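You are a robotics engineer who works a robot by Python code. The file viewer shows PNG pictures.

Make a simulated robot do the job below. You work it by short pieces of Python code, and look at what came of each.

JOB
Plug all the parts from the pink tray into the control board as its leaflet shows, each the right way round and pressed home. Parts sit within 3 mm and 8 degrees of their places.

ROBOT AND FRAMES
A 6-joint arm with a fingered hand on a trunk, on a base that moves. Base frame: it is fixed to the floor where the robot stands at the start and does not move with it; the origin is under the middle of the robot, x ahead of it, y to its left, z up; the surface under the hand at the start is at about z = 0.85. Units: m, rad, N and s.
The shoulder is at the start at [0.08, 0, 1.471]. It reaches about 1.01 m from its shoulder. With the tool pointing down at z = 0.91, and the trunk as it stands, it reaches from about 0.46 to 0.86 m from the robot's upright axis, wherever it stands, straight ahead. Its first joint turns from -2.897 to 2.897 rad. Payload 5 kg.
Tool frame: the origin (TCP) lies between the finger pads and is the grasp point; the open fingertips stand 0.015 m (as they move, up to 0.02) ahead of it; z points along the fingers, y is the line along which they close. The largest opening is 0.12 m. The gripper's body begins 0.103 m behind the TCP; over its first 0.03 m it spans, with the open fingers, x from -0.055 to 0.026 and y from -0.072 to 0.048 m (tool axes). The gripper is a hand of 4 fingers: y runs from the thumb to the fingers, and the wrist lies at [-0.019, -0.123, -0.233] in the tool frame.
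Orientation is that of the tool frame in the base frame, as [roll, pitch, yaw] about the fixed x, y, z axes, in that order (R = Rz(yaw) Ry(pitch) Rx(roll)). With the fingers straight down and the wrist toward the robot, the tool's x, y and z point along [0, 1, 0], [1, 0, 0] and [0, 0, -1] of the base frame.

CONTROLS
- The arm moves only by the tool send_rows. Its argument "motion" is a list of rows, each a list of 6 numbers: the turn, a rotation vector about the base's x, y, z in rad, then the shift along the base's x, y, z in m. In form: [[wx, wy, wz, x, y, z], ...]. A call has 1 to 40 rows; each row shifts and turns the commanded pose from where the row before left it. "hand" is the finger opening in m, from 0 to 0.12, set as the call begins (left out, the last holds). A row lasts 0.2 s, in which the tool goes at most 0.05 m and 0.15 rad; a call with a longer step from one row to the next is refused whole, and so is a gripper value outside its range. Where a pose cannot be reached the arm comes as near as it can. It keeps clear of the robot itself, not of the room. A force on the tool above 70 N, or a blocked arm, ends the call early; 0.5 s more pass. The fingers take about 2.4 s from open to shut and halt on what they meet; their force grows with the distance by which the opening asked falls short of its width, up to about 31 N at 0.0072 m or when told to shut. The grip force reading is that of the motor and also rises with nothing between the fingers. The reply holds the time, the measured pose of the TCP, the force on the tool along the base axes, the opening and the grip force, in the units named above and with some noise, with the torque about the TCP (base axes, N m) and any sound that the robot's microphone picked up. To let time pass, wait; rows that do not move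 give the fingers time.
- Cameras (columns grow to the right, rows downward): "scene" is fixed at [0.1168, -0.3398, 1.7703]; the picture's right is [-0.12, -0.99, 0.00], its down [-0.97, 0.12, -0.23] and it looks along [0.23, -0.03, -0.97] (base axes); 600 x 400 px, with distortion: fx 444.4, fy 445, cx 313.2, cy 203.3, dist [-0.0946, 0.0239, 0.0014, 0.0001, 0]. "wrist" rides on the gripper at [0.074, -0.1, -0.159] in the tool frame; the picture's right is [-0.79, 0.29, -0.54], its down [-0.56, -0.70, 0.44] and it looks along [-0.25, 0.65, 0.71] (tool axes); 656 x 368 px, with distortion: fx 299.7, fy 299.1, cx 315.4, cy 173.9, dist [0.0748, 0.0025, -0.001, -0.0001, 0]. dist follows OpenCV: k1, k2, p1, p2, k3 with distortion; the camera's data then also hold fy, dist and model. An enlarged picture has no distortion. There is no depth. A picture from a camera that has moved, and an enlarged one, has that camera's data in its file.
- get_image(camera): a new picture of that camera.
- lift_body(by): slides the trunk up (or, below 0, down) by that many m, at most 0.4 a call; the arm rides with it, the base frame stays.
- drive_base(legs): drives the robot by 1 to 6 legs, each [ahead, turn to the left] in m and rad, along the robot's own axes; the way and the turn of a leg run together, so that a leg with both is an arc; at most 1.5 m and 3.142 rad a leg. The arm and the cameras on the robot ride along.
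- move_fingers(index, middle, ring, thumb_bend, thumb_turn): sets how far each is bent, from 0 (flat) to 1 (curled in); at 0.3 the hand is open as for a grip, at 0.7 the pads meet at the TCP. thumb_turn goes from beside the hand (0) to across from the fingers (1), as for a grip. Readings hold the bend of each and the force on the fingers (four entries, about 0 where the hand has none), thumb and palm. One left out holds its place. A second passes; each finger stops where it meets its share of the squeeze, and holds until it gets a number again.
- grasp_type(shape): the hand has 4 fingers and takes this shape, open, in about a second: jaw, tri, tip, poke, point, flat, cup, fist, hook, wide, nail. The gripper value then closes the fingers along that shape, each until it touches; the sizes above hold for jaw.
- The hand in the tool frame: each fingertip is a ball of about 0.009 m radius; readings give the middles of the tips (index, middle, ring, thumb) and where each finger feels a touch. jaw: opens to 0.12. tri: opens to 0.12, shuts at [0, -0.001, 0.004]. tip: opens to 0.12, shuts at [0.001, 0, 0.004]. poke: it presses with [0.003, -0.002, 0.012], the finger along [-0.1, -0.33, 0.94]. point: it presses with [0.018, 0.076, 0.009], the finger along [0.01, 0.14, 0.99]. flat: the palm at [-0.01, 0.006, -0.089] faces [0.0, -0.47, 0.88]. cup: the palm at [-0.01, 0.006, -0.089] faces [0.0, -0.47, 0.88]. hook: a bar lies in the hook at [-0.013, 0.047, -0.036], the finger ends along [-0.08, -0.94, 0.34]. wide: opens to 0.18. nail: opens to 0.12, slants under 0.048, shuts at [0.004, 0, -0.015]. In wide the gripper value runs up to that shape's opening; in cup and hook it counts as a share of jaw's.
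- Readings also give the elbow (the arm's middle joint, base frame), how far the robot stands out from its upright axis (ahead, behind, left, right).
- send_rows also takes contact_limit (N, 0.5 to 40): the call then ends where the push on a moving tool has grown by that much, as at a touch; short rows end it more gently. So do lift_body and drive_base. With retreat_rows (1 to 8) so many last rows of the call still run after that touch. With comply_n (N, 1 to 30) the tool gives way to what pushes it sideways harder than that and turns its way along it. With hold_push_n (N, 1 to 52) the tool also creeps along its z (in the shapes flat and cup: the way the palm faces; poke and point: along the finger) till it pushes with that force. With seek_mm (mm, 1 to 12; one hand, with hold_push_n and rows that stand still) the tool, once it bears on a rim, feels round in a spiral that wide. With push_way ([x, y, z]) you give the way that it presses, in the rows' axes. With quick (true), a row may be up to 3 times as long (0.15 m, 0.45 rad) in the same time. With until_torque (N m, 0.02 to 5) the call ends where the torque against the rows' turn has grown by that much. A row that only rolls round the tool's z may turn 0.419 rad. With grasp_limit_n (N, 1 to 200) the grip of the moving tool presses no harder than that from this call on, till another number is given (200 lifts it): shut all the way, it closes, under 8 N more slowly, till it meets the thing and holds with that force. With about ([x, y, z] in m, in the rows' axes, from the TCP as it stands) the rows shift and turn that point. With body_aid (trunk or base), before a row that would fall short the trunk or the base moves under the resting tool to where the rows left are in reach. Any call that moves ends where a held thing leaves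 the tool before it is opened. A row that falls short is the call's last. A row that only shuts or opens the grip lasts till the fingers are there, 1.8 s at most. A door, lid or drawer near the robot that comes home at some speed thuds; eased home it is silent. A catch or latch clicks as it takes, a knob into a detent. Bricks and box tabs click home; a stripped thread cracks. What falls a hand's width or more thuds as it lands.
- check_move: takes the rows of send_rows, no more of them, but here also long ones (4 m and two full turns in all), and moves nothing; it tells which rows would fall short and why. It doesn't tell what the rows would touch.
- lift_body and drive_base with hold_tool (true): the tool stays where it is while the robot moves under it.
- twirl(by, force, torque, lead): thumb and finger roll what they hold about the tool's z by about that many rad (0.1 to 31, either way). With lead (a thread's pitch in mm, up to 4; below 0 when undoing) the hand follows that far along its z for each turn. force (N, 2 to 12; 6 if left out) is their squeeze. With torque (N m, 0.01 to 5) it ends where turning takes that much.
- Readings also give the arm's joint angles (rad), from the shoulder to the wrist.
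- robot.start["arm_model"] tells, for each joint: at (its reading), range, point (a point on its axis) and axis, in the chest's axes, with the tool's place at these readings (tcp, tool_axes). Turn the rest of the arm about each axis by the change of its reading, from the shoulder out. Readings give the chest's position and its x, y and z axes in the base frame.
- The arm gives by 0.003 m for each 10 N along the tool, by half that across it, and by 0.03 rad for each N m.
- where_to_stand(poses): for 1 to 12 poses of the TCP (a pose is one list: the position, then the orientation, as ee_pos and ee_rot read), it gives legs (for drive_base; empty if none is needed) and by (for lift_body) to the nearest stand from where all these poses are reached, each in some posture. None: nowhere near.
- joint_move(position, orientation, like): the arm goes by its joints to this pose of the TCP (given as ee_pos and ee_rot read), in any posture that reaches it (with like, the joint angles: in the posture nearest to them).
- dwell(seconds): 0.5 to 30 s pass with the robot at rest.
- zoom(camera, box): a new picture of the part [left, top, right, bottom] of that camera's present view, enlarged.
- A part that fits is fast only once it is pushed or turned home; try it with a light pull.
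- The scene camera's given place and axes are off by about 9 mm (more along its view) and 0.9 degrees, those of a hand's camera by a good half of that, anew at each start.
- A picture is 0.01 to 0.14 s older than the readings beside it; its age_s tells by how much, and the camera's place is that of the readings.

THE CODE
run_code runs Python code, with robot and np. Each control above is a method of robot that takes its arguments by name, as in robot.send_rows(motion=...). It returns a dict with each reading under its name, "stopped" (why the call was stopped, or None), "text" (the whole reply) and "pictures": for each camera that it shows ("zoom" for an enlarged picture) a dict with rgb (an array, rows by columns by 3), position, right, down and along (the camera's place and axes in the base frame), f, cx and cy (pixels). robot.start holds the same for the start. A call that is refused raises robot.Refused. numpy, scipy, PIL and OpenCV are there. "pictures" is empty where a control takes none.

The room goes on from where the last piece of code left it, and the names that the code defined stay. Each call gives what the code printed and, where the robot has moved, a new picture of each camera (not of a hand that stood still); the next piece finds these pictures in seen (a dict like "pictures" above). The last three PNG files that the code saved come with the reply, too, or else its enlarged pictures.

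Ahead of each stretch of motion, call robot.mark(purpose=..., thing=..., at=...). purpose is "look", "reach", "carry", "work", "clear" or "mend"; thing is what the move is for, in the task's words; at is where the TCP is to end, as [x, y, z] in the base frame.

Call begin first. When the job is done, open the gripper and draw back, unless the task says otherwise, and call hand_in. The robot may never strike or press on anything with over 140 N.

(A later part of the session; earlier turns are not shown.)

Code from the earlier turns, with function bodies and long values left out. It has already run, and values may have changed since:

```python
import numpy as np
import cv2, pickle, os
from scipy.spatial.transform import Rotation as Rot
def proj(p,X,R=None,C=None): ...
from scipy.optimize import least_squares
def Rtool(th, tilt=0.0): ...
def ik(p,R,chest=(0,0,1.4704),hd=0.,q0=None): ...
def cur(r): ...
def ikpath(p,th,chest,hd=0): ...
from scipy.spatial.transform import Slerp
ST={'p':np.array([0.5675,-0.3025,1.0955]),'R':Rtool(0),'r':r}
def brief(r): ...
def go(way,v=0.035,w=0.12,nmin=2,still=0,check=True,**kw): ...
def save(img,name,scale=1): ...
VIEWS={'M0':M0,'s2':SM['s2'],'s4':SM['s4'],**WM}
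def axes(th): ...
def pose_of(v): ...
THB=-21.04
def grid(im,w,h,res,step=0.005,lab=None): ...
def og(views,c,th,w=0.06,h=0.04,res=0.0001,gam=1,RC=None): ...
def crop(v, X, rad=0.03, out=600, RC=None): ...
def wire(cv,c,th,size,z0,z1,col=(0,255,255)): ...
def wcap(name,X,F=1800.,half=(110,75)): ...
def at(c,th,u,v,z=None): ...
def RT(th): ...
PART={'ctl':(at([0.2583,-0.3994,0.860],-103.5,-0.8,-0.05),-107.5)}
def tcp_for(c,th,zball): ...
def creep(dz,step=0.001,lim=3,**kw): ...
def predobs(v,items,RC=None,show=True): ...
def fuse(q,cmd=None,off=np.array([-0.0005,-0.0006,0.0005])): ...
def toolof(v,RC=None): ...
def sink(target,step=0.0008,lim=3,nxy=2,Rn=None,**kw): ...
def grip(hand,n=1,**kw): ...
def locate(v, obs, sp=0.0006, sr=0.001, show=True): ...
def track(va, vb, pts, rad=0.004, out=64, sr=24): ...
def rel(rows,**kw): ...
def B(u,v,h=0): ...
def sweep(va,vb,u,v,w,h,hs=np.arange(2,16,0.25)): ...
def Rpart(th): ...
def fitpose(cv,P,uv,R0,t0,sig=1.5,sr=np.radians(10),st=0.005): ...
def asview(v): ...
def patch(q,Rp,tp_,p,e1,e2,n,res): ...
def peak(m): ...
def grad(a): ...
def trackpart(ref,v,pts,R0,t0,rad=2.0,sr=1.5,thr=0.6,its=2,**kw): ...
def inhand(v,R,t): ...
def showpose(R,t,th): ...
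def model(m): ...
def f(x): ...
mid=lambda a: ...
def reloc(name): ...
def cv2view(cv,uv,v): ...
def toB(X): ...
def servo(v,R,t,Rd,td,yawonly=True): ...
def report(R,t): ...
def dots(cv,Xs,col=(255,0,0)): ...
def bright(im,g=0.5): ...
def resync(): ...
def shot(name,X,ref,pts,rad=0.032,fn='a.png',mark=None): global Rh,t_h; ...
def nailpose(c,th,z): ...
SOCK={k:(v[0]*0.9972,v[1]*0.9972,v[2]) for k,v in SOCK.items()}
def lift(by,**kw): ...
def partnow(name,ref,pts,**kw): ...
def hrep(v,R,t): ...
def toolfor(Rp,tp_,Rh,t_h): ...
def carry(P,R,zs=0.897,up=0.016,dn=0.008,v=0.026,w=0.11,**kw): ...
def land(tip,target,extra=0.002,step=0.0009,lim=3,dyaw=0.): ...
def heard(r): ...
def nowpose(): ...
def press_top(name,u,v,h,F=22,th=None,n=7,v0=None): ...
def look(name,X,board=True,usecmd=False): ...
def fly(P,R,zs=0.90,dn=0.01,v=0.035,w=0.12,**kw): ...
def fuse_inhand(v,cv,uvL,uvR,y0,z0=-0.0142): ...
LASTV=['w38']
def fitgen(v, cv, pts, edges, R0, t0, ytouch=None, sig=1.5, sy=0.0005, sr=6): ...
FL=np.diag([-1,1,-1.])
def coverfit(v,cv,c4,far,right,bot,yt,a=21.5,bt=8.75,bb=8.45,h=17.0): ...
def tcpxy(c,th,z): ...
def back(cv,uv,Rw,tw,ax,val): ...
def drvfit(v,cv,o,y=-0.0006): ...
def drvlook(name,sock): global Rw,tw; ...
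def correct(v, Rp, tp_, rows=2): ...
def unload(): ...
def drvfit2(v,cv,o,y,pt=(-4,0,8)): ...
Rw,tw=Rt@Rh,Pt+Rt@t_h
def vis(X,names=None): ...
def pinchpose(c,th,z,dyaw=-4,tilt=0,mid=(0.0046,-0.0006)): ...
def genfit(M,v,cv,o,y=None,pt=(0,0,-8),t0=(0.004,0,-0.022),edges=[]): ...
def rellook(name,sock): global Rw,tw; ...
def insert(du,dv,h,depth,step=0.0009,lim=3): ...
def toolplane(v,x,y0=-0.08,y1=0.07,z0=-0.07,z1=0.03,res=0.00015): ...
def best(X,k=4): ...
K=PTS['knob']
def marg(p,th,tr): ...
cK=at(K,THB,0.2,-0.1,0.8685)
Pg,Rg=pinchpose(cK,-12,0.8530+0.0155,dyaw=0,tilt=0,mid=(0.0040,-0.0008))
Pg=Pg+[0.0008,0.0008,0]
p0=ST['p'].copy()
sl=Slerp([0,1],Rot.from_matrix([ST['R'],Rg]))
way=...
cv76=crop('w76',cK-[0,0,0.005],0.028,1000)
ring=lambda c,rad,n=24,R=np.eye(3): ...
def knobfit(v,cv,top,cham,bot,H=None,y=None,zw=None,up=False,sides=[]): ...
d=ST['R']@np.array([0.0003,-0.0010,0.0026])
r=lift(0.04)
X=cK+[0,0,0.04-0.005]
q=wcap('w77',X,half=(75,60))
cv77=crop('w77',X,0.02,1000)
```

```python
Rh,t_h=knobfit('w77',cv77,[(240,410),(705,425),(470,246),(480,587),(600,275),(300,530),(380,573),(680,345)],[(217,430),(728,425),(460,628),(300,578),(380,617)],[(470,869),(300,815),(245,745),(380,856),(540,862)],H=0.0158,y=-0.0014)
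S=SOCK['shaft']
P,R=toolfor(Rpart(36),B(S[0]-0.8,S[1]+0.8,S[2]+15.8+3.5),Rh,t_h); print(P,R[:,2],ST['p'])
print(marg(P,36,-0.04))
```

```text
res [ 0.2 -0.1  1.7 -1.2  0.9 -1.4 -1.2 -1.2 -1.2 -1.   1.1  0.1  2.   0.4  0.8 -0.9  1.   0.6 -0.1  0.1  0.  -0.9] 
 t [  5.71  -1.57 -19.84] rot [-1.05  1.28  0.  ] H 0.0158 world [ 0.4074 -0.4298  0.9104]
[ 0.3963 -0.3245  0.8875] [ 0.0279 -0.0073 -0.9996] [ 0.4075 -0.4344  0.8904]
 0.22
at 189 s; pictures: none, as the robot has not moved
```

```python
p0=ST['p'].copy(); sl=Slerp([0,1],Rot.from_matrix([ST['R'],R]))
way=[(np.r_[(p0*0.5+P*0.5)[:2],0.896],sl(0.6).as_matrix()),(np.r_[(p0*0.12+P*0.88)[:2],0.895],sl(0.97).as_matrix()),(P+[0,0,0.004],R),(P,R)]
r=go(way,v=0.02,w=0.11,still=1)
def knoblook(name):
    global Rw,tw
    S=SOCK['shaft']; look(name,B(S[0],S[1],18))
    cv=crop(name,B(S[0],S[1],19),0.028,1000); cv['rgb']=bright(cv['rgb'],0.7)
    Pt,Rt=toolof(name); Rw,tw=Rt@Rh,Pt+Rt@t_h; print('top',toB(tw),'bottom-shaft top',toB(tw+Rw@[0,0,-0.0158])-S,'axis',Rpart(THB).T@Rw[:,2])
    dots(cv,ring(tw,0.009,R=Rw)+ring(tw+Rw@[0,0,-0.0158],0.010,R=Rw),(0,255,255))
    dots(cv,[B(S[0]+a,S[1]+b,h) for a in (-6,6) for b in (-6,6) for h in (0,6)]+ring(B(S[0],S[1],6),0.003,12)); save(cv['rgb'],'a.png')
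    print('cmd',ST['p'],'true-cmd (u,v,z)',Rpart(THB).T@(Pt-ST['p'])*1e3); r=ST['r']; print(r['fingertips'][0],r['fingertips'][3],r.get('touch'),r['finger forces'])
    return cv
cv78=knoblook('w78')
```

```text
t 191.3 p [ 0.3959 -0.3268  0.886 ] th 36.02 z [ 0.0277 -0.0133 -0.9995] F [0.3, -0.6, -0.5] M [0.01, 0.0, 0.02] open 0.0141 grip 13.2 stop None
w78f n 33 rms 0.30 d [ 0.7 -0.1 -0.3 -0.2 -1.6  1.6] tool [ 0.3957 -0.3274  0.8884]
top [67.0864 41.3602 35.2161] bottom-shaft top [2.109  1.1894 4.4163] axis [-0.0046 -0.0018  1.    ]
cmd [ 0.3963 -0.3245  0.8875] true-cmd (u,v,z) [2.9271 0.3964 0.9356]
[0.0051, 0.0138, -0.0148] [0.0028, -0.0182, -0.0168] [[0.0048, 0.0081, -0.0151], None, None, [0.004, -0.0119, -0.0157]] [10.3, 0.0, 0.1, 0.0, 10.5, 0.0]
at 191 s; pictures: scene, wrist, a.png
```

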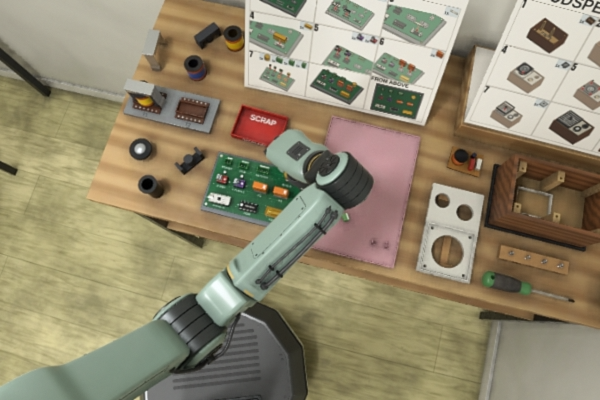

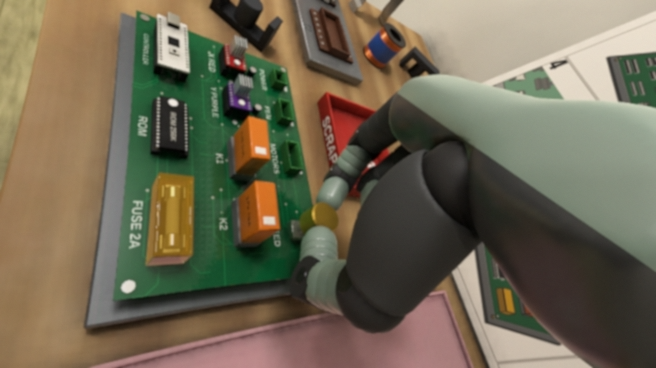

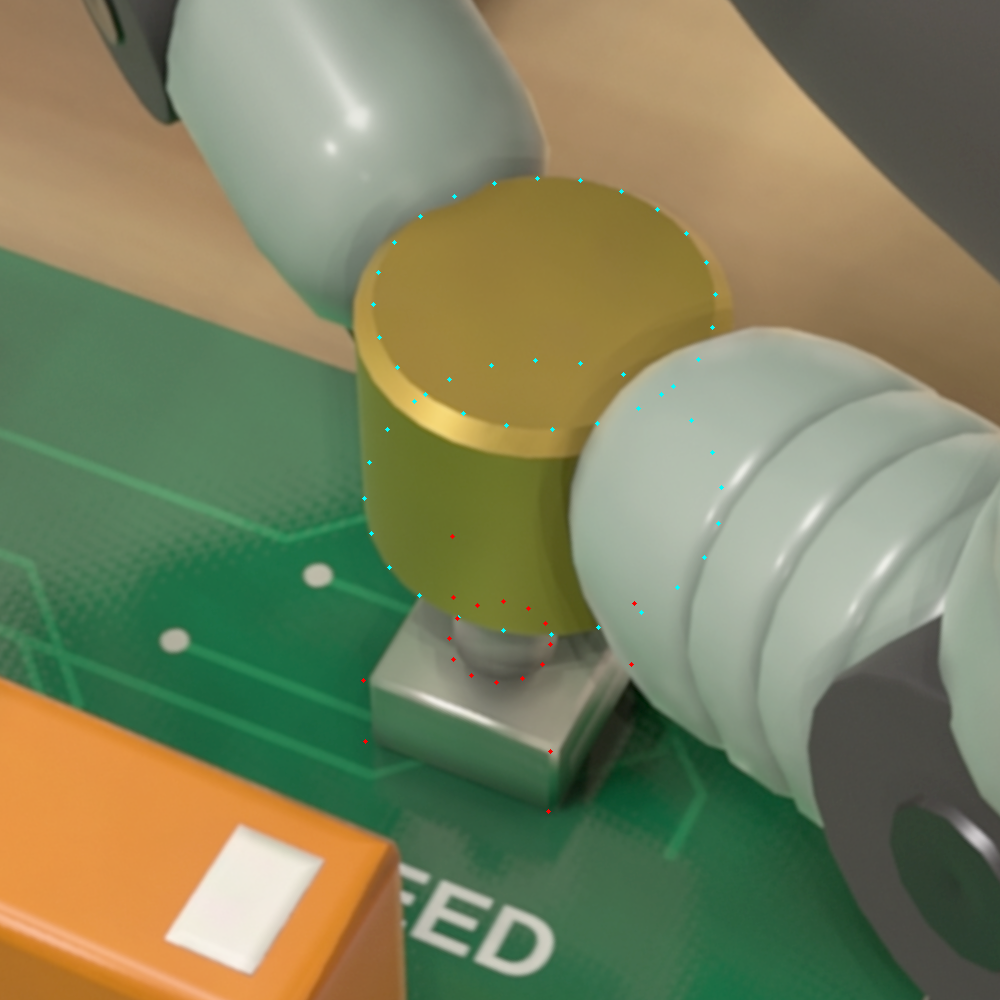

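```python
SOCK['shaft']=(65.2,40.45,15.0)
r=insert(-2.0,-1.0,4.4,9.5,step=0.0012,lim=4)
cv79=knoblook('w79')
```

```text
t 193.2 p [ 0.3967 -0.3261  0.8811] th 36.02 z [ 0.0277 -0.0133 -0.9995] F [-0.4, -0.5, 0.6] M [-0.03, 0.01, 0.01] open 0.0141 grip 13.5 stop stopped in row 7: the force on the tool changed by as much as was asked; the commanded pose now lies on the row's line, as far along as the tool got
tips [0.0051, 0.0138, -0.0148] [0.0052, -0.0184, -0.0173] ff [10.6, 0.1, 0.0, 0.1, 11.9, 0.0] touch [[0.0062, 0.0085, -0.0152], None, None, [0.0043, -0.0117, -0.0149]] meanF None sound None
HEARD: None
w79f n 33 rms 0.31 d [ 1.1 -0.1 -0.2 -0.1 -0.8  1.7] tool [ 0.3959 -0.3257  0.8828]
top [65.4524 40.9926 29.5768] bottom-shaft top [ 0.3261  0.5756 -1.223 ] axis [-0.0047 -0.0021  1.    ]
cmd [ 0.3961 -0.3223  0.8825] true-cmd (u,v,z) [3.2972 1.0328 0.2649]
[0.0051, 0.0138, -0.0148] [0.0052, -0.0184, -0.0173] [[0.0062, 0.0085, -0.0152], None, None, [0.0043, -0.0117, -0.0149]] [10.6, 0.1, 0.0, 0.1, 11.9, 0.0]
at 193 s; pictures: scene, wrist, a.png
```

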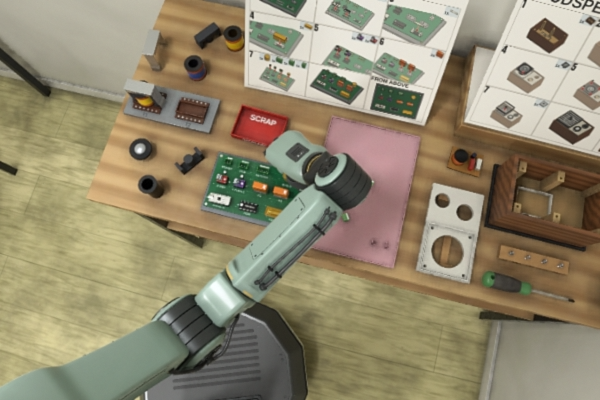

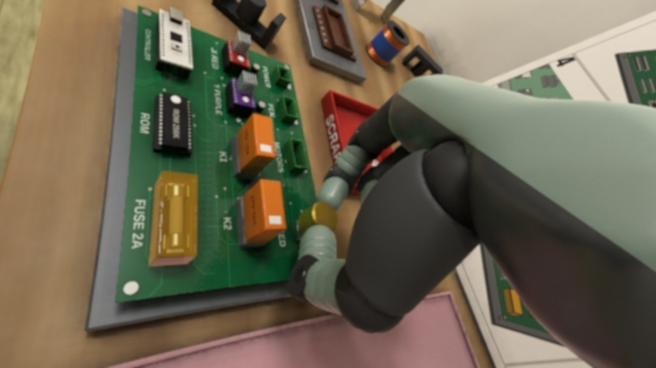

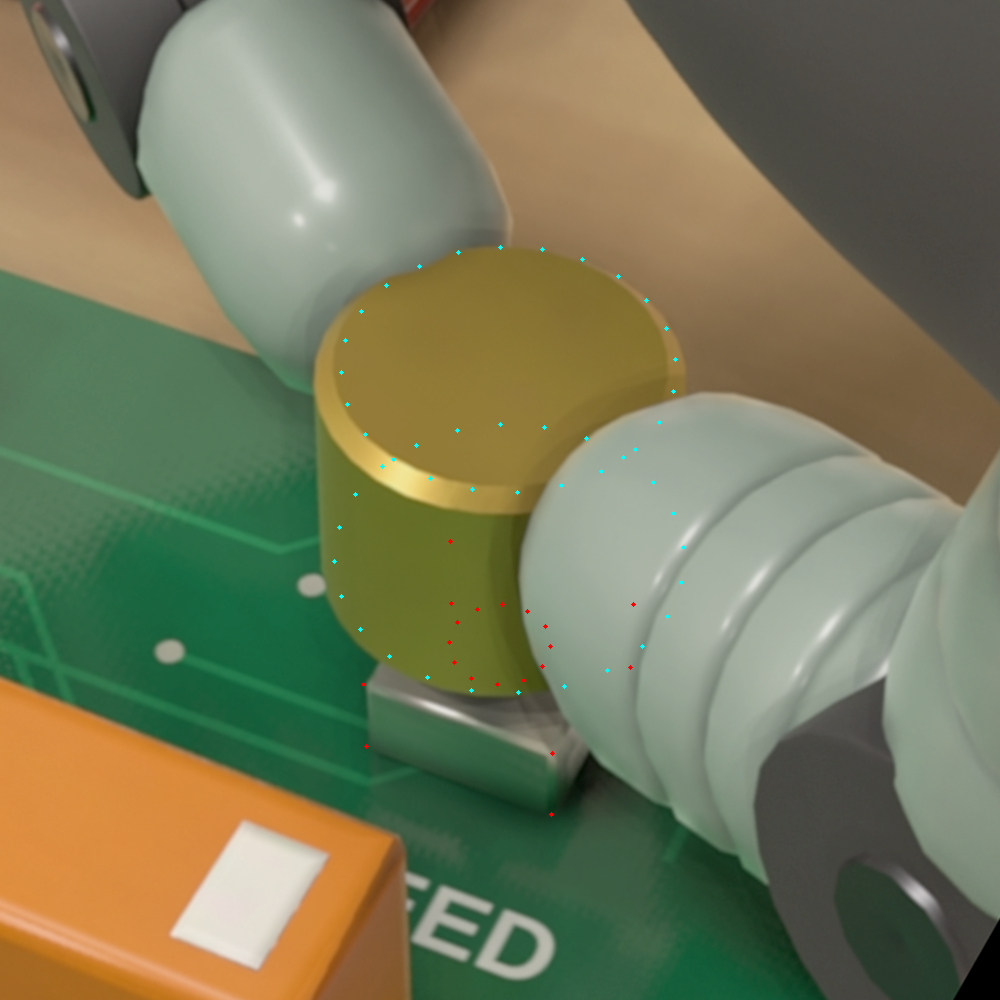

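```python
robot.mark(purpose='work',thing='knob',at=list(map(float,ST['p']-[0,0,0.008])))
r=rel([[0]*6]*4,hold_push_n=14,push_way=[0,0,-1],seek_mm=1.5,hand=0.0,grasp_limit_n=17); heard(r); print(r['text'][r['text'].index('chest axes'):])
if r['stopped']: ST['p'],ST['R']=nowpose(),cur(r)[1]
cv80=knoblook('w80')
```

```text
t 195.6 p [ 0.3967 -0.3248  0.8741] th 36.13 z [ 0.027  -0.0038 -0.9996] F [-2.8, 0.3, 2.7] M [-0.01, -0.04, 0.03] open 0.0129 grip 17.2 stop stopped in row 4: it sank and bears again, or is held from two sides; the commanded pose is now the measured one
tips [0.0049, 0.0142, -0.0147] [0.0052, -0.0191, -0.0168] ff [14.3, 0.0, 0.1, 0.0, 15.9, 0.0] touch [[0.0054, 0.0078, -0.0142], None, None, [0.0054, -0.0119, -0.0156]] meanF [-1.82, -0.54, 5.76] sound None
HEARD: heard: snap
chest axes: [[1.0, 0.0, 0.0005], [0.0, 1.0, 0.0], [-0.0005, 0.0, 1.0]]
heard: snap
stopped in row 4: it sank and bears again, or is held from two sides; the commanded pose is now the measured one
w80f n 33 rms 0.35 d [ 1.6  0.2  0.2 -0.8 -1.3  1.7] tool [ 0.3956 -0.326   0.8761]
top [66.0127 40.8628 23.0049] bottom-shaft top [ 0.7248  0.3687 -7.7948] axis [0.0056 0.0028 1.    ]
cmd [ 0.3964 -0.3243  0.8742] true-cmd (u,v,z) [ 1.8835 -0.1787  1.9929]
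[0.0049, 0.0142, -0.0147] [0.0052, -0.0191, -0.0168] [[0.0054, 0.0078, -0.0142], None, None, [0.0054, -0.0119, -0.0156]] [14.3, 0.0, 0.1, 0.0, 15.9, 0.0]
at 196 s; pictures: scene, wrist, a.png
```

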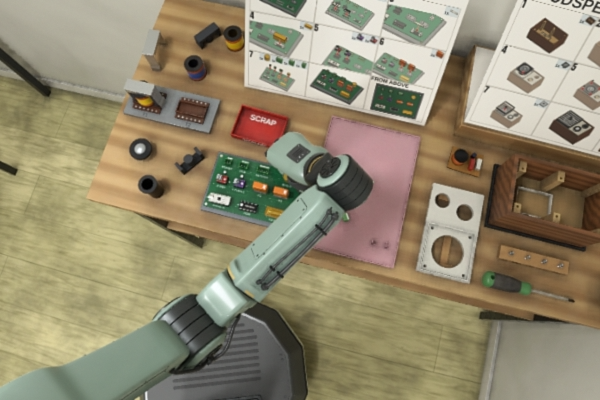

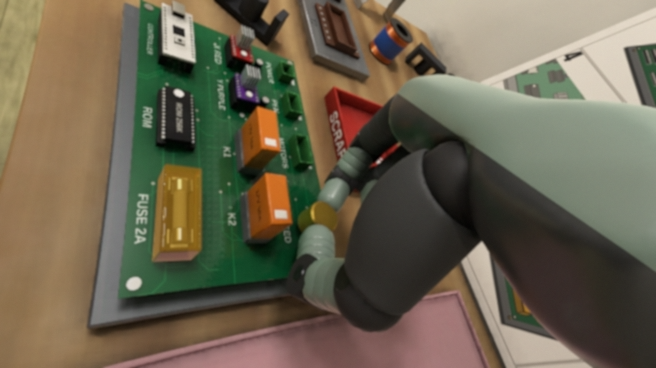

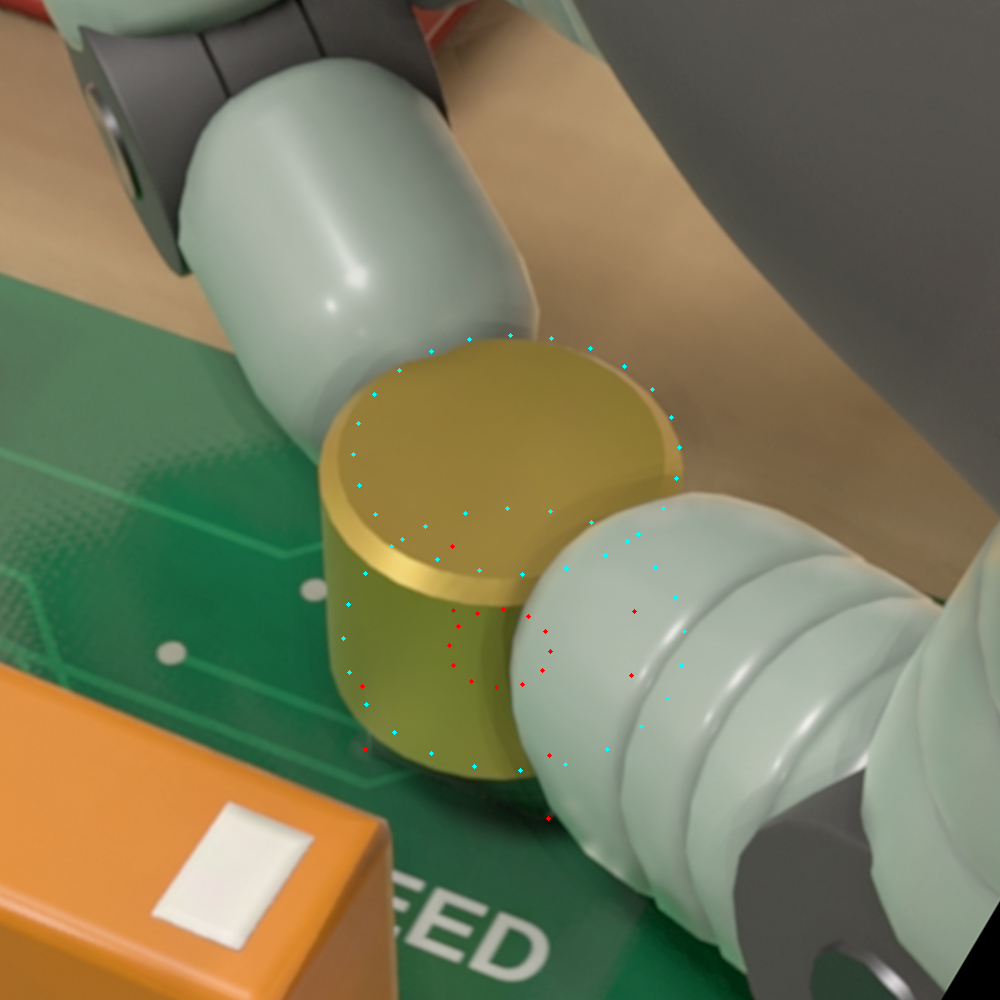

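```python
rowsim=[]
for k,vs in [('p4',['s39','w4','w41f','w47f']),('p3',['s39','w4','w41f','w70f']),('p2',['s39','w4','w57','w47f'])]:
    c,th=PART[k]; rowsim.append(og(vs,c,th,0.032,0.024,0.00008))
save(np.vstack(rowsim),'a.png')
def sideview(v,c,th,off,along='u',w=0.032,hh=0.028,res=0.00008):
    U,V=axes(th); A,N=(U,V) if along=='u' else (V,U); R,C=pose_of(v); q=VIEWS[v]
    a=(np.arange(int(w/res))-(int(w/res)-1)/2)*res; b=-(np.arange(int(hh/res))-(int(hh/res)-1)/2)*res
    X=np.array(c)+off*1e-3*N+[0,0,-0.010]+a[None,:,None]*A+b[:,None,None]*np.array([0,0,1.])
    uv=proj(q,X,R,C).astype(np.float32); return grid(bright(cv2.remap(q['rgb'],uv[...,0],uv[...,1],cv2.INTER_CUBIC),0.7),w,hh,res,lab=v)
c,th=PART['p4']; c3,th3=PART['p3']
save(np.hstack([sideview('w47f',c,th,-10.2,'v'),sideview('w47f',c,th,-9.7,'v'),sideview('w70f',c3,th3,-6,'u'),sideview('w70f',c3,th3,-3.8,'u')]),'b.png')
```

```text
at 196 s; pictures: a.png, b.png
```

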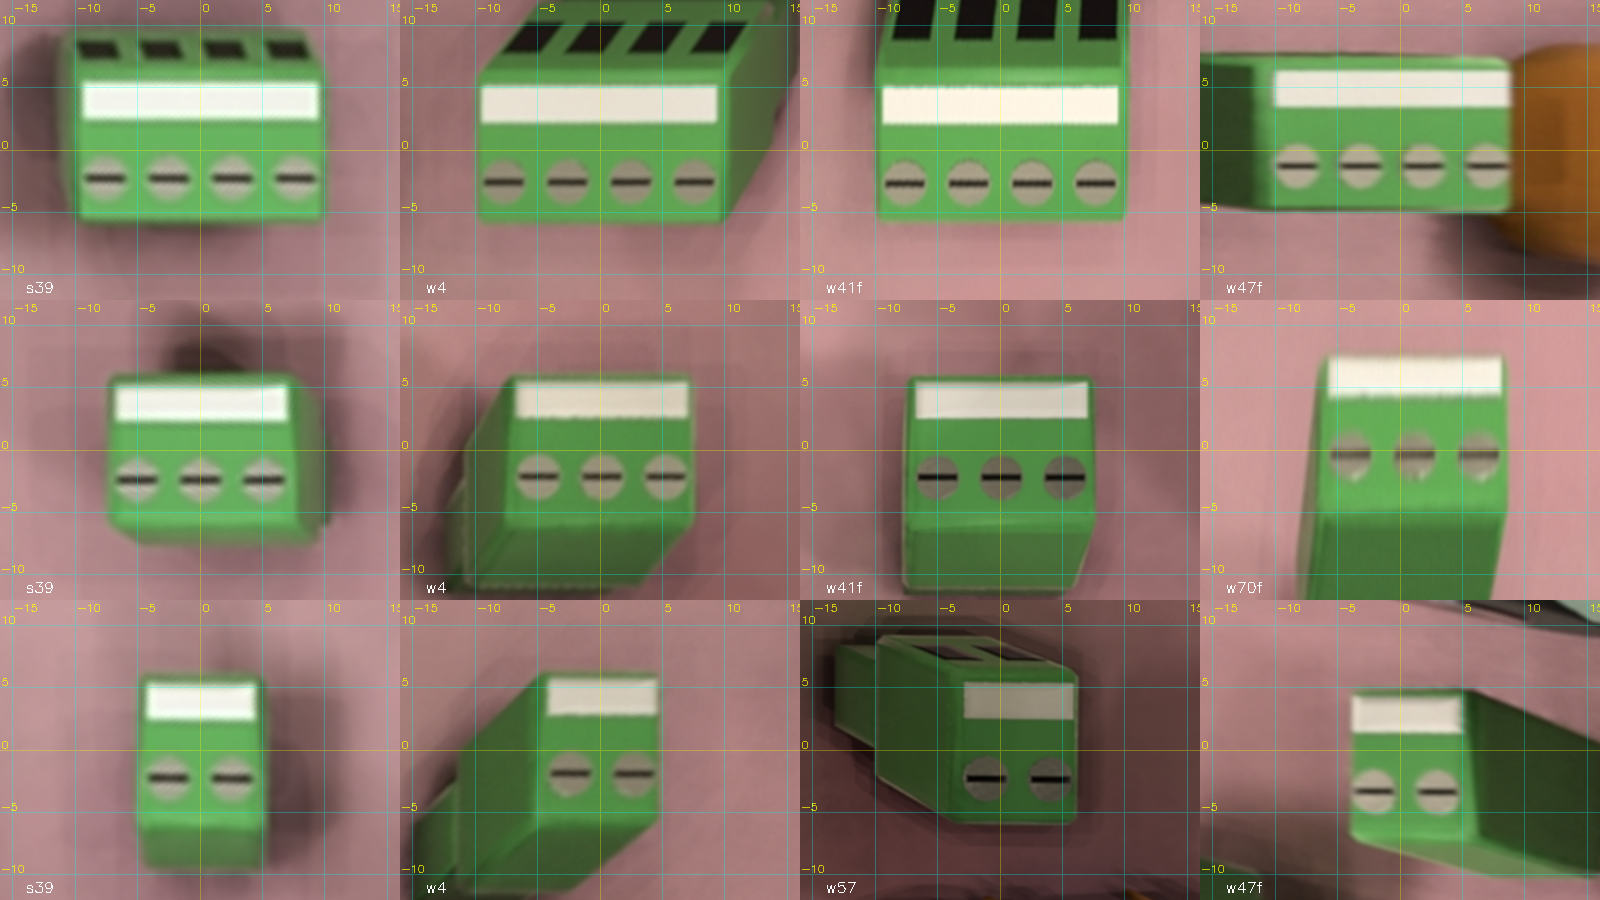

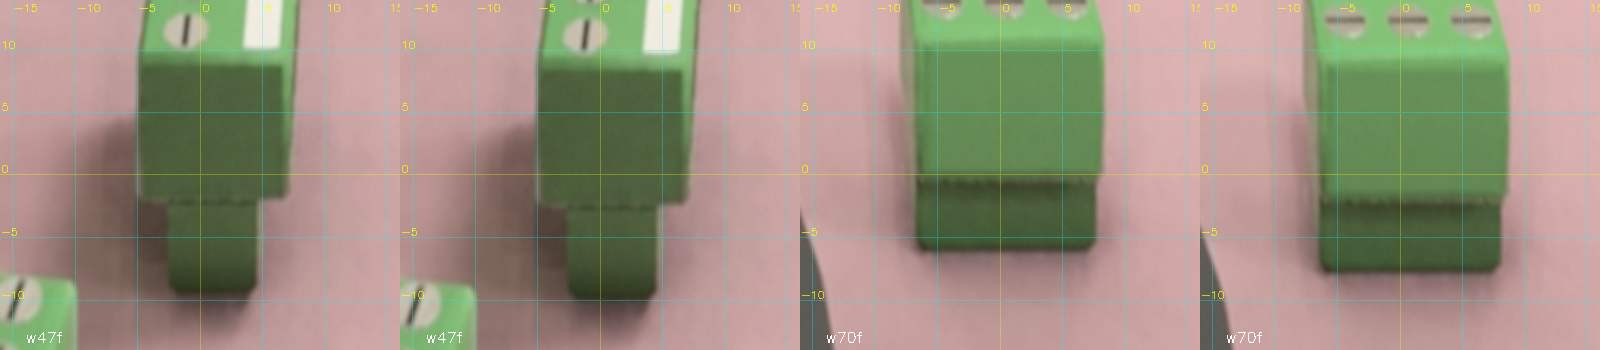

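```python
def plugmodel(n):
    a=n*2.54; s=a-0.7; t=a-0.45
    M=dict(sFL=(-s,5.4,0.05),sFR=(s,5.4,0.05),sNL=(-s,2.4,0.05),sNR=(s,2.4,0.05))
    for i in range(n): M['c%d'%i]=((i-(n-1)/2)*5.08,-2.3,0.2)
    for nm,su,sv in [('FL',-1,1),('FR',1,1),('NL',-1,-1),('NR',1,-1)]:
        M['t'+nm]=(su*(a-0.2),sv*5.8,-0.2); M['b'+nm]=(su*(a-0.2),sv*5.8,-10.8); M['g'+nm]=(su*(t-0.15),sv*3.45,-18.85)
    return M
PM={'p4':plugmodel(4),'p3':plugmodel(3),'p2':plugmodel(2)}
def tippose(c,th,z,dyaw=-2.5,tilt=-3,mid=(0.001,-0.0012,0.004)):
    R=Rtool(th+dyaw,tilt); return np.r_[c[:2],z]-R@np.array(mid),R
cP={k:np.r_[PART[k][0][:2],0.8737] for k in ('p4','p3','p2')}
Pg,Rg=tippose(cP['p4'],45,0.8697+0.001); Pg=Pg+[0.0003,0.001,0]; print(Pg,Rg[:,2])
robot.mark(purpose='clear',thing='knob',at=list(map(float,ST['p']+[0,0,0.047])))
r=rel([[0,0,0,0,0,0.001],[0,0,0,0,0,0.005],[0,0,0,0,0,0.006]],hand=0.031)
r=lift(0.035)
r=robot.grasp_type(shape='tip'); ST['r']=r; brief(r); print(r['fingertips'])
robot.mark(purpose='reach',thing='4-pin plug',at=list(map(float,Pg)))
p0=ST['p'].copy(); sl=Slerp([0,1],Rot.from_matrix([ST['R'],Rg]))
way=[(np.r_[(p0*0.5+Pg*0.5)[:2],p0[2]-0.002],sl(0.6).as_matrix()),(np.r_[(p0*0.08+Pg*0.92)[:2],0.906],Rg),(Pg+[0,0,0.021],Rg),(Pg,Rg)]
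r=go(way,v=0.017,still=2,hand=0.032)
def plugpick(name,k):
    q=wcap(name,cP[k]-[0,0,0.008],half=(75,60)); fuse(q)
    cv=crop(name,cP[k]-[0,0,0.008],0.026,1000); cv['rgb']=bright(cv['rgb'],0.7)
    dots(cv,[cP[k]+Rpart(PART[k][1])@np.array(p)*1e-3 for p in PM[k].values()],(255,0,0)); save(cv['rgb'],'a.png'); r=ST['r']; print(r['fingertips'],r.get('touch'),r['finger forces']); return cv
cv81=plugpick('w81','p4')
```

```text
[ 0.3762 -0.4584  0.8748] [ 0.0386  0.0354 -0.9986]
t 196.7 p [ 0.3978 -0.3264  0.887 ] th 35.90 z [ 0.03   -0.003  -0.9995] F [-0.1, 0.0, -0.6] M [0.01, 0.0, 0.0] open 0.0315 grip 0.1 stop None
tips [0.0037, 0.024, -0.0151] [0.0037, -0.0272, -0.0171] ff [0.0, 0.0, 0.0, 0.0, 0.0, 0.0] touch None meanF None sound None
t 197.7 p [ 0.3969 -0.3245  0.92  ] th 36.01 z [ 0.0275 -0.0011 -0.9996] F [-0.8, -0.5, -0.7] M [0.0, -0.04, 0.02] open 0.0315 grip 0.0 stop None
t 198.6 p [ 0.3985 -0.3259  0.9202] th 36.01 z [ 0.0275 -0.0011 -0.9996] F [-0.3, 0.8, 0.1] M [-0.01, 0.0, -0.01] open 0.1102 grip 0.1 stop None
[[0.0013, 0.0629, 0.0052], [-0.0109, -0.0042, -0.0566], [-0.0333, -0.0097, -0.0645], [0.0011, -0.0685, 0.0028]]
t 202.4 p [ 0.3773 -0.46    0.8734] th 41.95 z [ 0.0392  0.0366 -0.9986] F [0.6, -0.3, 0.3] M [-0.01, -0.02, 0.01] open 0.033 grip 0.0 stop None
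[[0.0006, 0.0246, 0.0055], [-0.0122, -0.005, -0.0548], [-0.0328, -0.0085, -0.0652], [-0.0001, -0.0265, 0.0032]] None [0.1, 0.1, 0.0, 0.0, 0.1, 0.0]
at 202 s; pictures: scene, wrist, a.png
```

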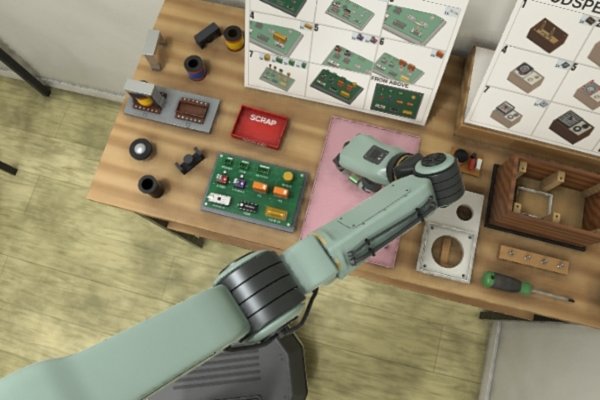

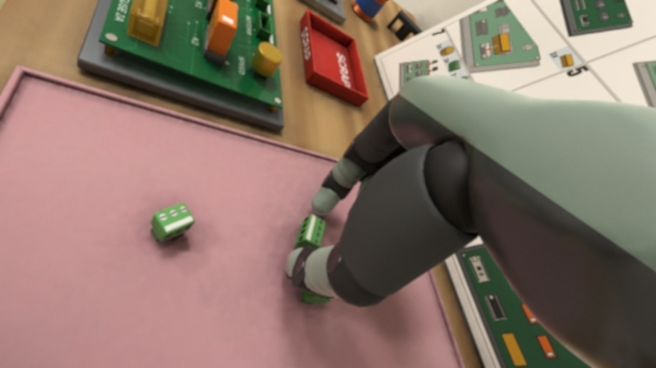

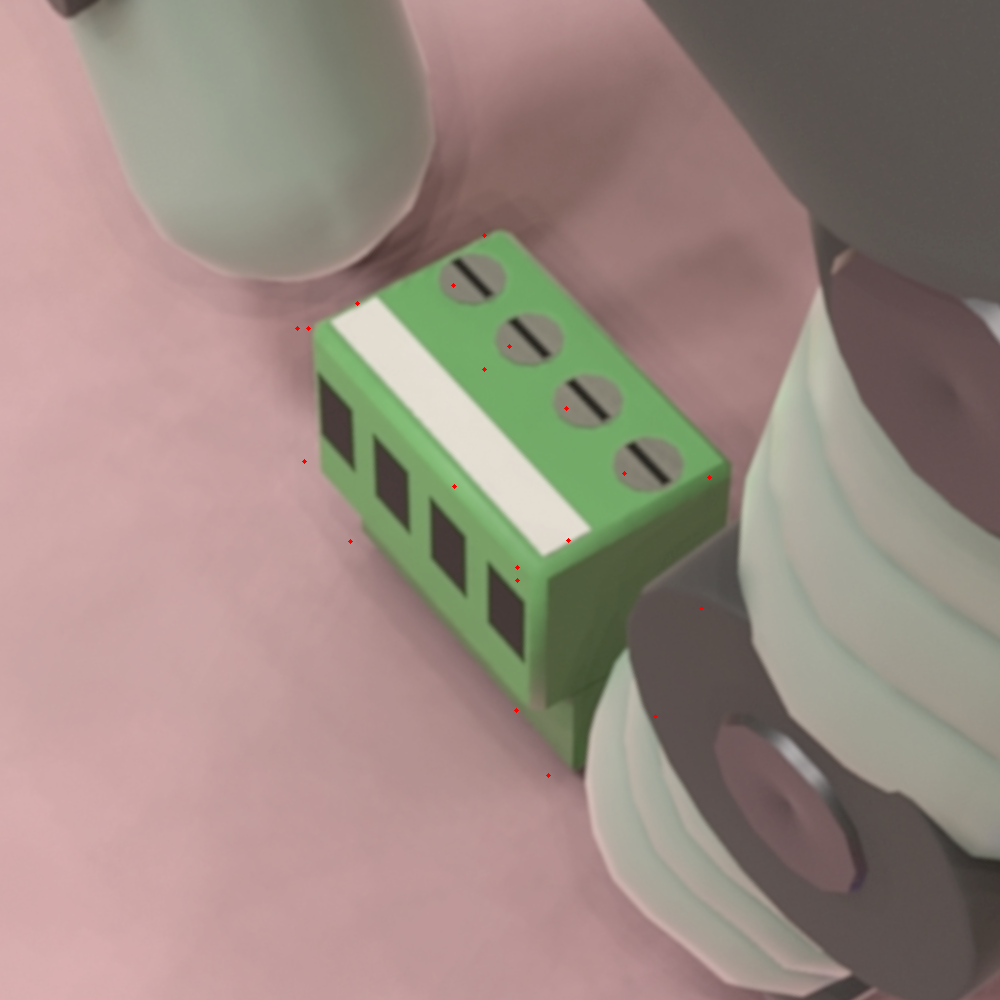

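```python
def plugfit(k,v,cv,o,R0,y=None,pt=(0,0,-4)):
    M=PM[k]; R_,t_=fitgen(v,cv,[(np.array(M[n]),uv) for n,uv in o.items()],[],R0,np.array([0.001,0,0.0]),sig=2,sr=15)
    print('rel rot',np.degrees(Rot.from_matrix(R0.T@R_).as_rotvec()).round(2))
    Pt,Rt=toolof(v); s=1
    if y is not None:
        C=Rt.T@(cv['position']-Pt); h=R_@np.array(pt)*1e-3+t_; s=(y-C[1])/(h[1]-C[1]); t_=C+s*(t_-C); print('scale',s,'t',t_)
    print('world',Pt+Rt@t_,np.degrees(Rot.from_matrix(Rt@R_).as_euler('xyz')).round(1))
    return R_,t_,s
R90=FL@Rot.from_euler('z',90,degrees=True).as_matrix()
o81=dict(sFR=(331,321),sNR=(377,296),sFL=(545,556),sNL=(591,530),c3=(473,279),c2=(529,339),c1=(588,401),c0=(648,464),tFR=(314,328),tNR=(502,229),tNL=(731,466),tFL=(543,572),bFL=(538,708),bFR=(322,470),gFL=(578,772),gFR=(363,527))
R_,t_,s=plugfit('p4','w81',cv81,o81,R90)
q=wcap('w81b',cP['p2']-[0,0,0.008],half=(50,45)); fuse(q)
cv=crop('w81b',cP['p2']-[0,0,0.008],0.026,800); cv['rgb']=bright(cv['rgb'],0.7)
dots(cv,[cP['p2']+Rpart(PART['p2'][1])@np.array(p)*1e-3 for p in PM['p2'].values()],(255,0,0)); save(cv['rgb'],'a.png')
```

```text
res [-1.8  1.  -0.4  1.1 -0.8  1.1  1.2  0.4 -0.6  0.   0.1 -0.  -0.  -0.3  0.2 -0.3  0.8 -2.2 -0.4  0.2  1.   0.6 -0.2 -0.1  1.2 -2.   0.1 -5.6 -3.5
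 -0.3  1.8  6.6] -0.3 
 inhand t [ 1.25 -1.79 -1.11] rot [-2.43  3.13 93.76] sd [0.34 0.31 0.21] [0.24 0.35 0.55]
rel rot [0.45 3.51 3.79]
world [ 0.3745 -0.4605  0.8746] [ 0.5  0.5 45.9]
at 202 s; pictures: a.png
```

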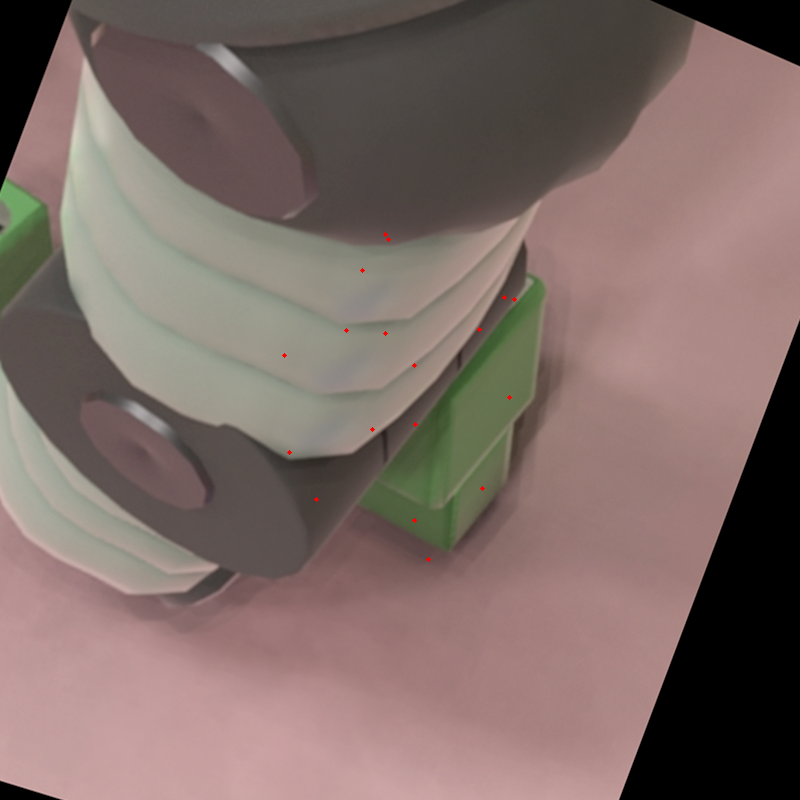

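```python
r=grip(0.0,grasp_limit_n=13)
assert r['touch'][0] is not None and r['touch'][3] is not None
robot.mark(purpose='carry',thing='4-pin plug',at=list(map(float,B(8,44,21))))
r=rel([[0,0,0,0,0,0.004],[0,0,0,0,0,0.008],[0,0,0,0,0,0.011],[0,0,0,0,0,0.007]])
X=cP['p4']+[0,0,0.030-0.008]
q=wcap('w82',X,half=(75,60)); fuse(q)
cv82=crop('w82',X,0.02,1000); save(bright(cv82['rgb'],0.7),'a.png')
```

```text
t 203.7 p [ 0.3775 -0.4604  0.8732] th 41.95 z [ 0.0392  0.0366 -0.9986] F [0.2, -0.3, -0.9] M [0.03, 0.01, 0.02] open 0.0196 grip 13.6 stop None
tips [0.0022, 0.0146, 0.0037] [0.0005, -0.0193, 0.0023] ff [10.0, 0.0, 0.0, 0.1, 10.2, 0.0] touch [[0.0012, 0.0091, 0.0039], None, None, [0.0003, -0.0113, 0.0035]]
t 205.0 p [ 0.3774 -0.4582  0.9048] th 42.41 z [ 0.0373  0.0341 -0.9987] F [0.2, 0.3, -0.4] M [0.0, -0.04, 0.02] open 0.0172 grip 13.2 stop None
tips [0.0027, 0.0153, 0.0046] [-0.0001, -0.0179, 0.0031] ff [10.8, 0.1, 0.0, 0.1, 10.9, 0.0] touch [[0.001, 0.0094, 0.0032], None, None, [0.0012, -0.0101, 0.0031]] meanF None sound None
at 205 s; pictures: scene, wrist, a.png
```

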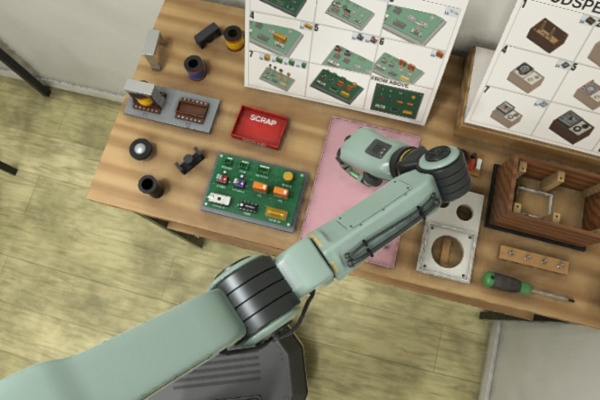

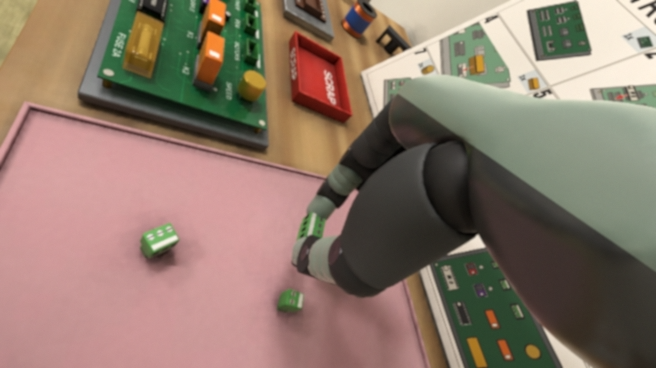

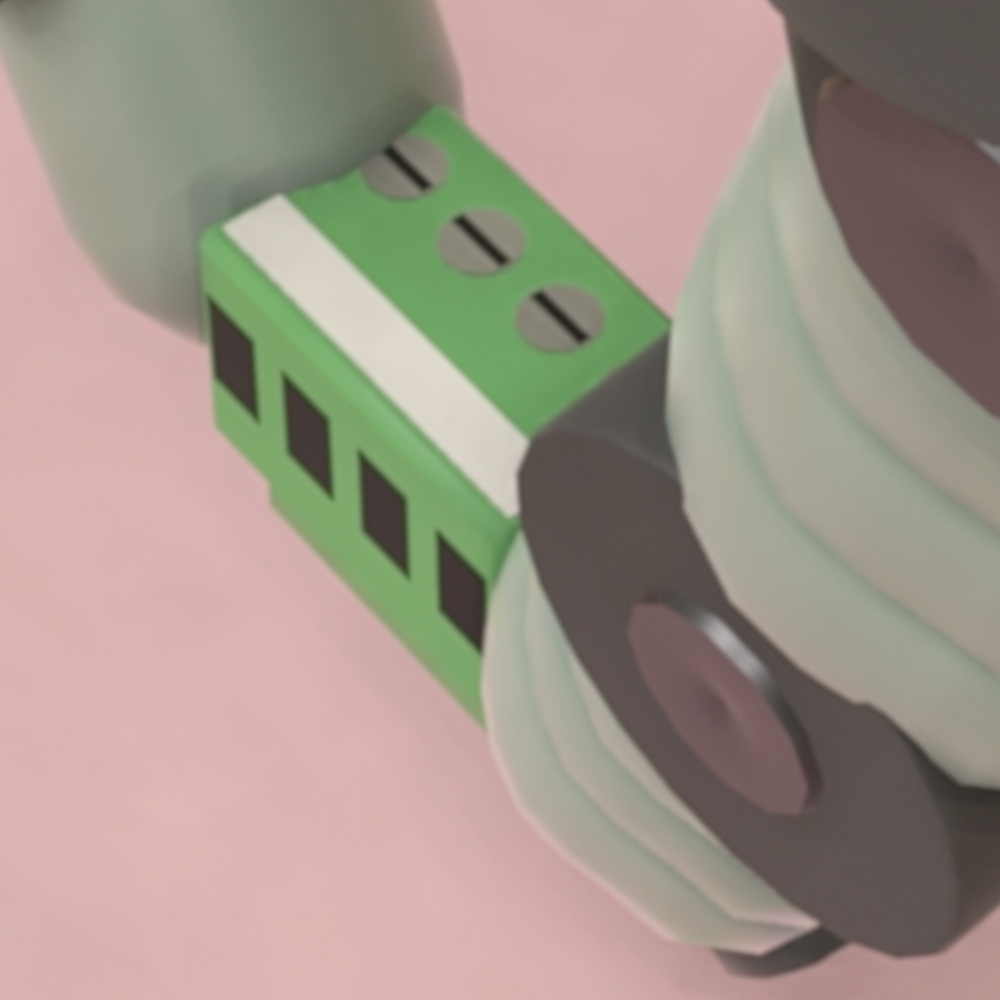

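```python
Pt,Rt=toolof('w81'); R81,t81,_=plugfit('p4','w81',cv81,{k:v for k,v in o81.items() if k[0]!='g'},R90)
Rw,tw=Rt@R81,Pt+Rt@t81
for nm,uv in dict(h3a=(318,372),h3b=(355,472),h2a=(373,432),h2b=(410,534),h1a=(430,497),h1b=(467,599),h0a=(488,562),h0b=(525,663)).items():
    p=back(cv81,uv,Rw,tw,1,6.05); PM['p4'][nm]=tuple(p); print(nm,p)
print('tongue',back(cv81,(578,772),Rw,tw,1,3.5),back(cv81,(363,527),Rw,tw,1,3.5))
o82=dict(sFR=(222,230),sNR=(283,194),sFL=(511,518),c3=(406,167),c2=(481,241),c1=(560,317),tFR=(201,238),tNR=(443,105),bFR=(216,428),h3a=(208,296),h3b=(259,425),h2a=(282,371),h2b=(333,500),h1a=(359,450),h1b=(410,581),h0a=(437,530))
Rh,t_h,SC=plugfit('p4','w82',cv82,o82,R90,y=-0.0002)
S=SOCK['p4']
P,R=toolfor(Rpart(THB),B(S[0],S[1],10+19+4),Rh,t_h); print(P,R[:,2],np.degrees(np.arctan2(R[1,1],R[0,1])))
print(ik(P,R,np.array([-0.08,0,1.4704-0.005]),0,ikpath(P,-114,np.array([-0.08,0,1.4654]))[0]))
```

```text
res [-2.1  1.2 -0.5  1.5 -1.4  0.4  0.9 -0.1 -0.3  0.7  0.3  0.3  0.2 -0.2  0.3 -0.5  0.5 -1.9  0.2  1.3  1.5  0.6 -0.8 -0.8  0.8 -0.6 -0.1 -3.5] -0.5 
 inhand t [ 1.7  -2.46 -2.12] rot [-2.81  4.33 93.4 ] sd [0.43 0.43 0.25] [0.32 0.47 0.73]
rel rot [0.96 4.51 3.45]
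world [ 0.3736 -0.4606  0.8755] [ 1.   1.5 45.5]
h3a [ 9.48  6.05 -3.19]
h3b [ 6.28  6.05 -7.95]
h2a [ 4.39  6.05 -3.15]
h2b [ 1.2   6.05 -8.01]
h1a [-0.73  6.05 -3.34]
h1b [-3.93  6.05 -8.14]
h0a [-5.8   6.05 -3.44]
h0b [-9.01  6.05 -8.09]
tongue [-10.22   3.5  -17.63] [  9.8    3.5  -17.35]
res [-2.3 -0.  -1.3  1.6 -1.1 -0.4 -0.4  1.2  0.7  0.6  0.8 -0.1  0.5 -3.1 -0.5  0.9  0.  -4.9 -0.1 -0.3  0.5  0.3  0.1 -0.9  0.7  1.   0.2 -0.2  0.9
  0.7  0.4 -0.2] -0.8 
 inhand t [ 2.23 -1.12 -3.1 ] rot [-3.6   5.73 94.61] sd [0.34 0.34 0.22] [0.26 0.41 0.62]
rel rot [1.34 5.87 4.7 ]
scale 1.012706021932386 t [ 0.0013  0.0002 -0.0011]
world [ 0.376  -0.458   0.9053] [ 1.3  2.9 47.2]
[ 0.4131 -0.2687  0.9047] [-0.0624 -0.0844 -0.9945] -115.88467103407432
(array([ 0.2747,  0.2603,  0.    ,  1.5474, -0.7761, -1.8789,  1.5229]), np.float64(3.6056122787106894e-16), np.float64(0.1282080303337838))
at 205 s; pictures: none, as the robot has not moved
```

```python
Rh=Rh@Rot.from_euler('xyz',[1.0,1.5,0.5],degrees=True).as_matrix().T
P,R=toolfor(Rpart(THB),B(S[0]-1.0,S[1]+0.3,10+19+4),Rh,t_h); print(P,R[:,2])
p0=ST['p'].copy(); sl=Slerp([0,1],Rot.from_matrix([ST['R'],R])); m=lambda a:sl(a).as_matrix(); L=lambda a,z:np.r_[(p0*(1-a)+P*a)[:2],z]
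print(np.degrees(Rot.from_matrix(R@ST['R'].T).as_rotvec()))
way=[(L(0.2,0.922),m(0.2)),(L(0.55,0.929),m(0.6)),(L(0.93,0.925),m(0.96)),(P+[0,0,0.011],R),(P,R)]
r=go(way,v=0.016,w=0.125,still=1)
def pluglook(name,k):
    global Rw,tw
    S=SOCK[k]; n=int(k[1]); look(name,B(S[0],S[1],17))
    cv=crop(name,B(S[0],S[1],17),0.026,1000); cv['rgb']=bright(cv['rgb'],0.65); a=n*2.54+1.95
    dots(cv,[B(S[0]+su*a,S[1]+sv*5.85,h) for su in (-1,1) for sv in (-1,1) for h in (0,10)])
    Pt,Rt=toolof(name); Rw,tw=Rt@Rh,Pt+Rt@t_h; report(Rw,tw); print('  tip',toB(tw+Rw@[0,0,-0.019])-S)
    dots(cv,[tw+Rw@np.array(p)*SC*1e-3 for p in PM[k].values()],(0,255,255)); save(cv['rgb'],'a.png'); LASTV[0]=name
    print('cmd',ST['p'],'true-cmd (u,v,z)',Rpart(THB).T@(Pt-ST['p'])*1e3); r=ST['r']; print(r['fingertips'][0],r['fingertips'][3],r.get('touch'),r['finger forces'])
    return cv
cv83=pluglook('w83','p4')
```

```text
[ 0.4138 -0.2679  0.9047] [-0.0362 -0.0667 -0.9971]
[  -1.3808   -1.3295 -157.9808]
t 210.7 p [ 0.4148 -0.2678  0.9025] th -115.69 z [-0.0365 -0.0574 -0.9977] F [0.0, -0.5, -0.7] M [0.02, -0.03, -0.03] open 0.0172 grip 13.4 stop None
w83f n 8 rms 0.49 d [-0.1 -0.  -0.6  0.5 -0.3  0.9] tool [ 0.415  -0.2685  0.9032]
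  board uvh [ 7.21 45.62 31.49] rot [-0.11  0.38 -0.2 ]
  tip [-1.0132  1.5857  2.4939]
cmd [ 0.4138 -0.2679  0.9047] true-cmd (u,v,z) [ 0.1011  1.3205 -1.5024]
[0.0027, 0.0153, 0.0046] [-0.0001, -0.0179, 0.0031] [[0.0014, 0.0099, 0.0039], None, None, [0.0009, -0.0095, 0.003]] [10.7, 0.1, 0.1, 0.0, 10.8, 0.1]
at 211 s; pictures: scene, wrist, a.png
```

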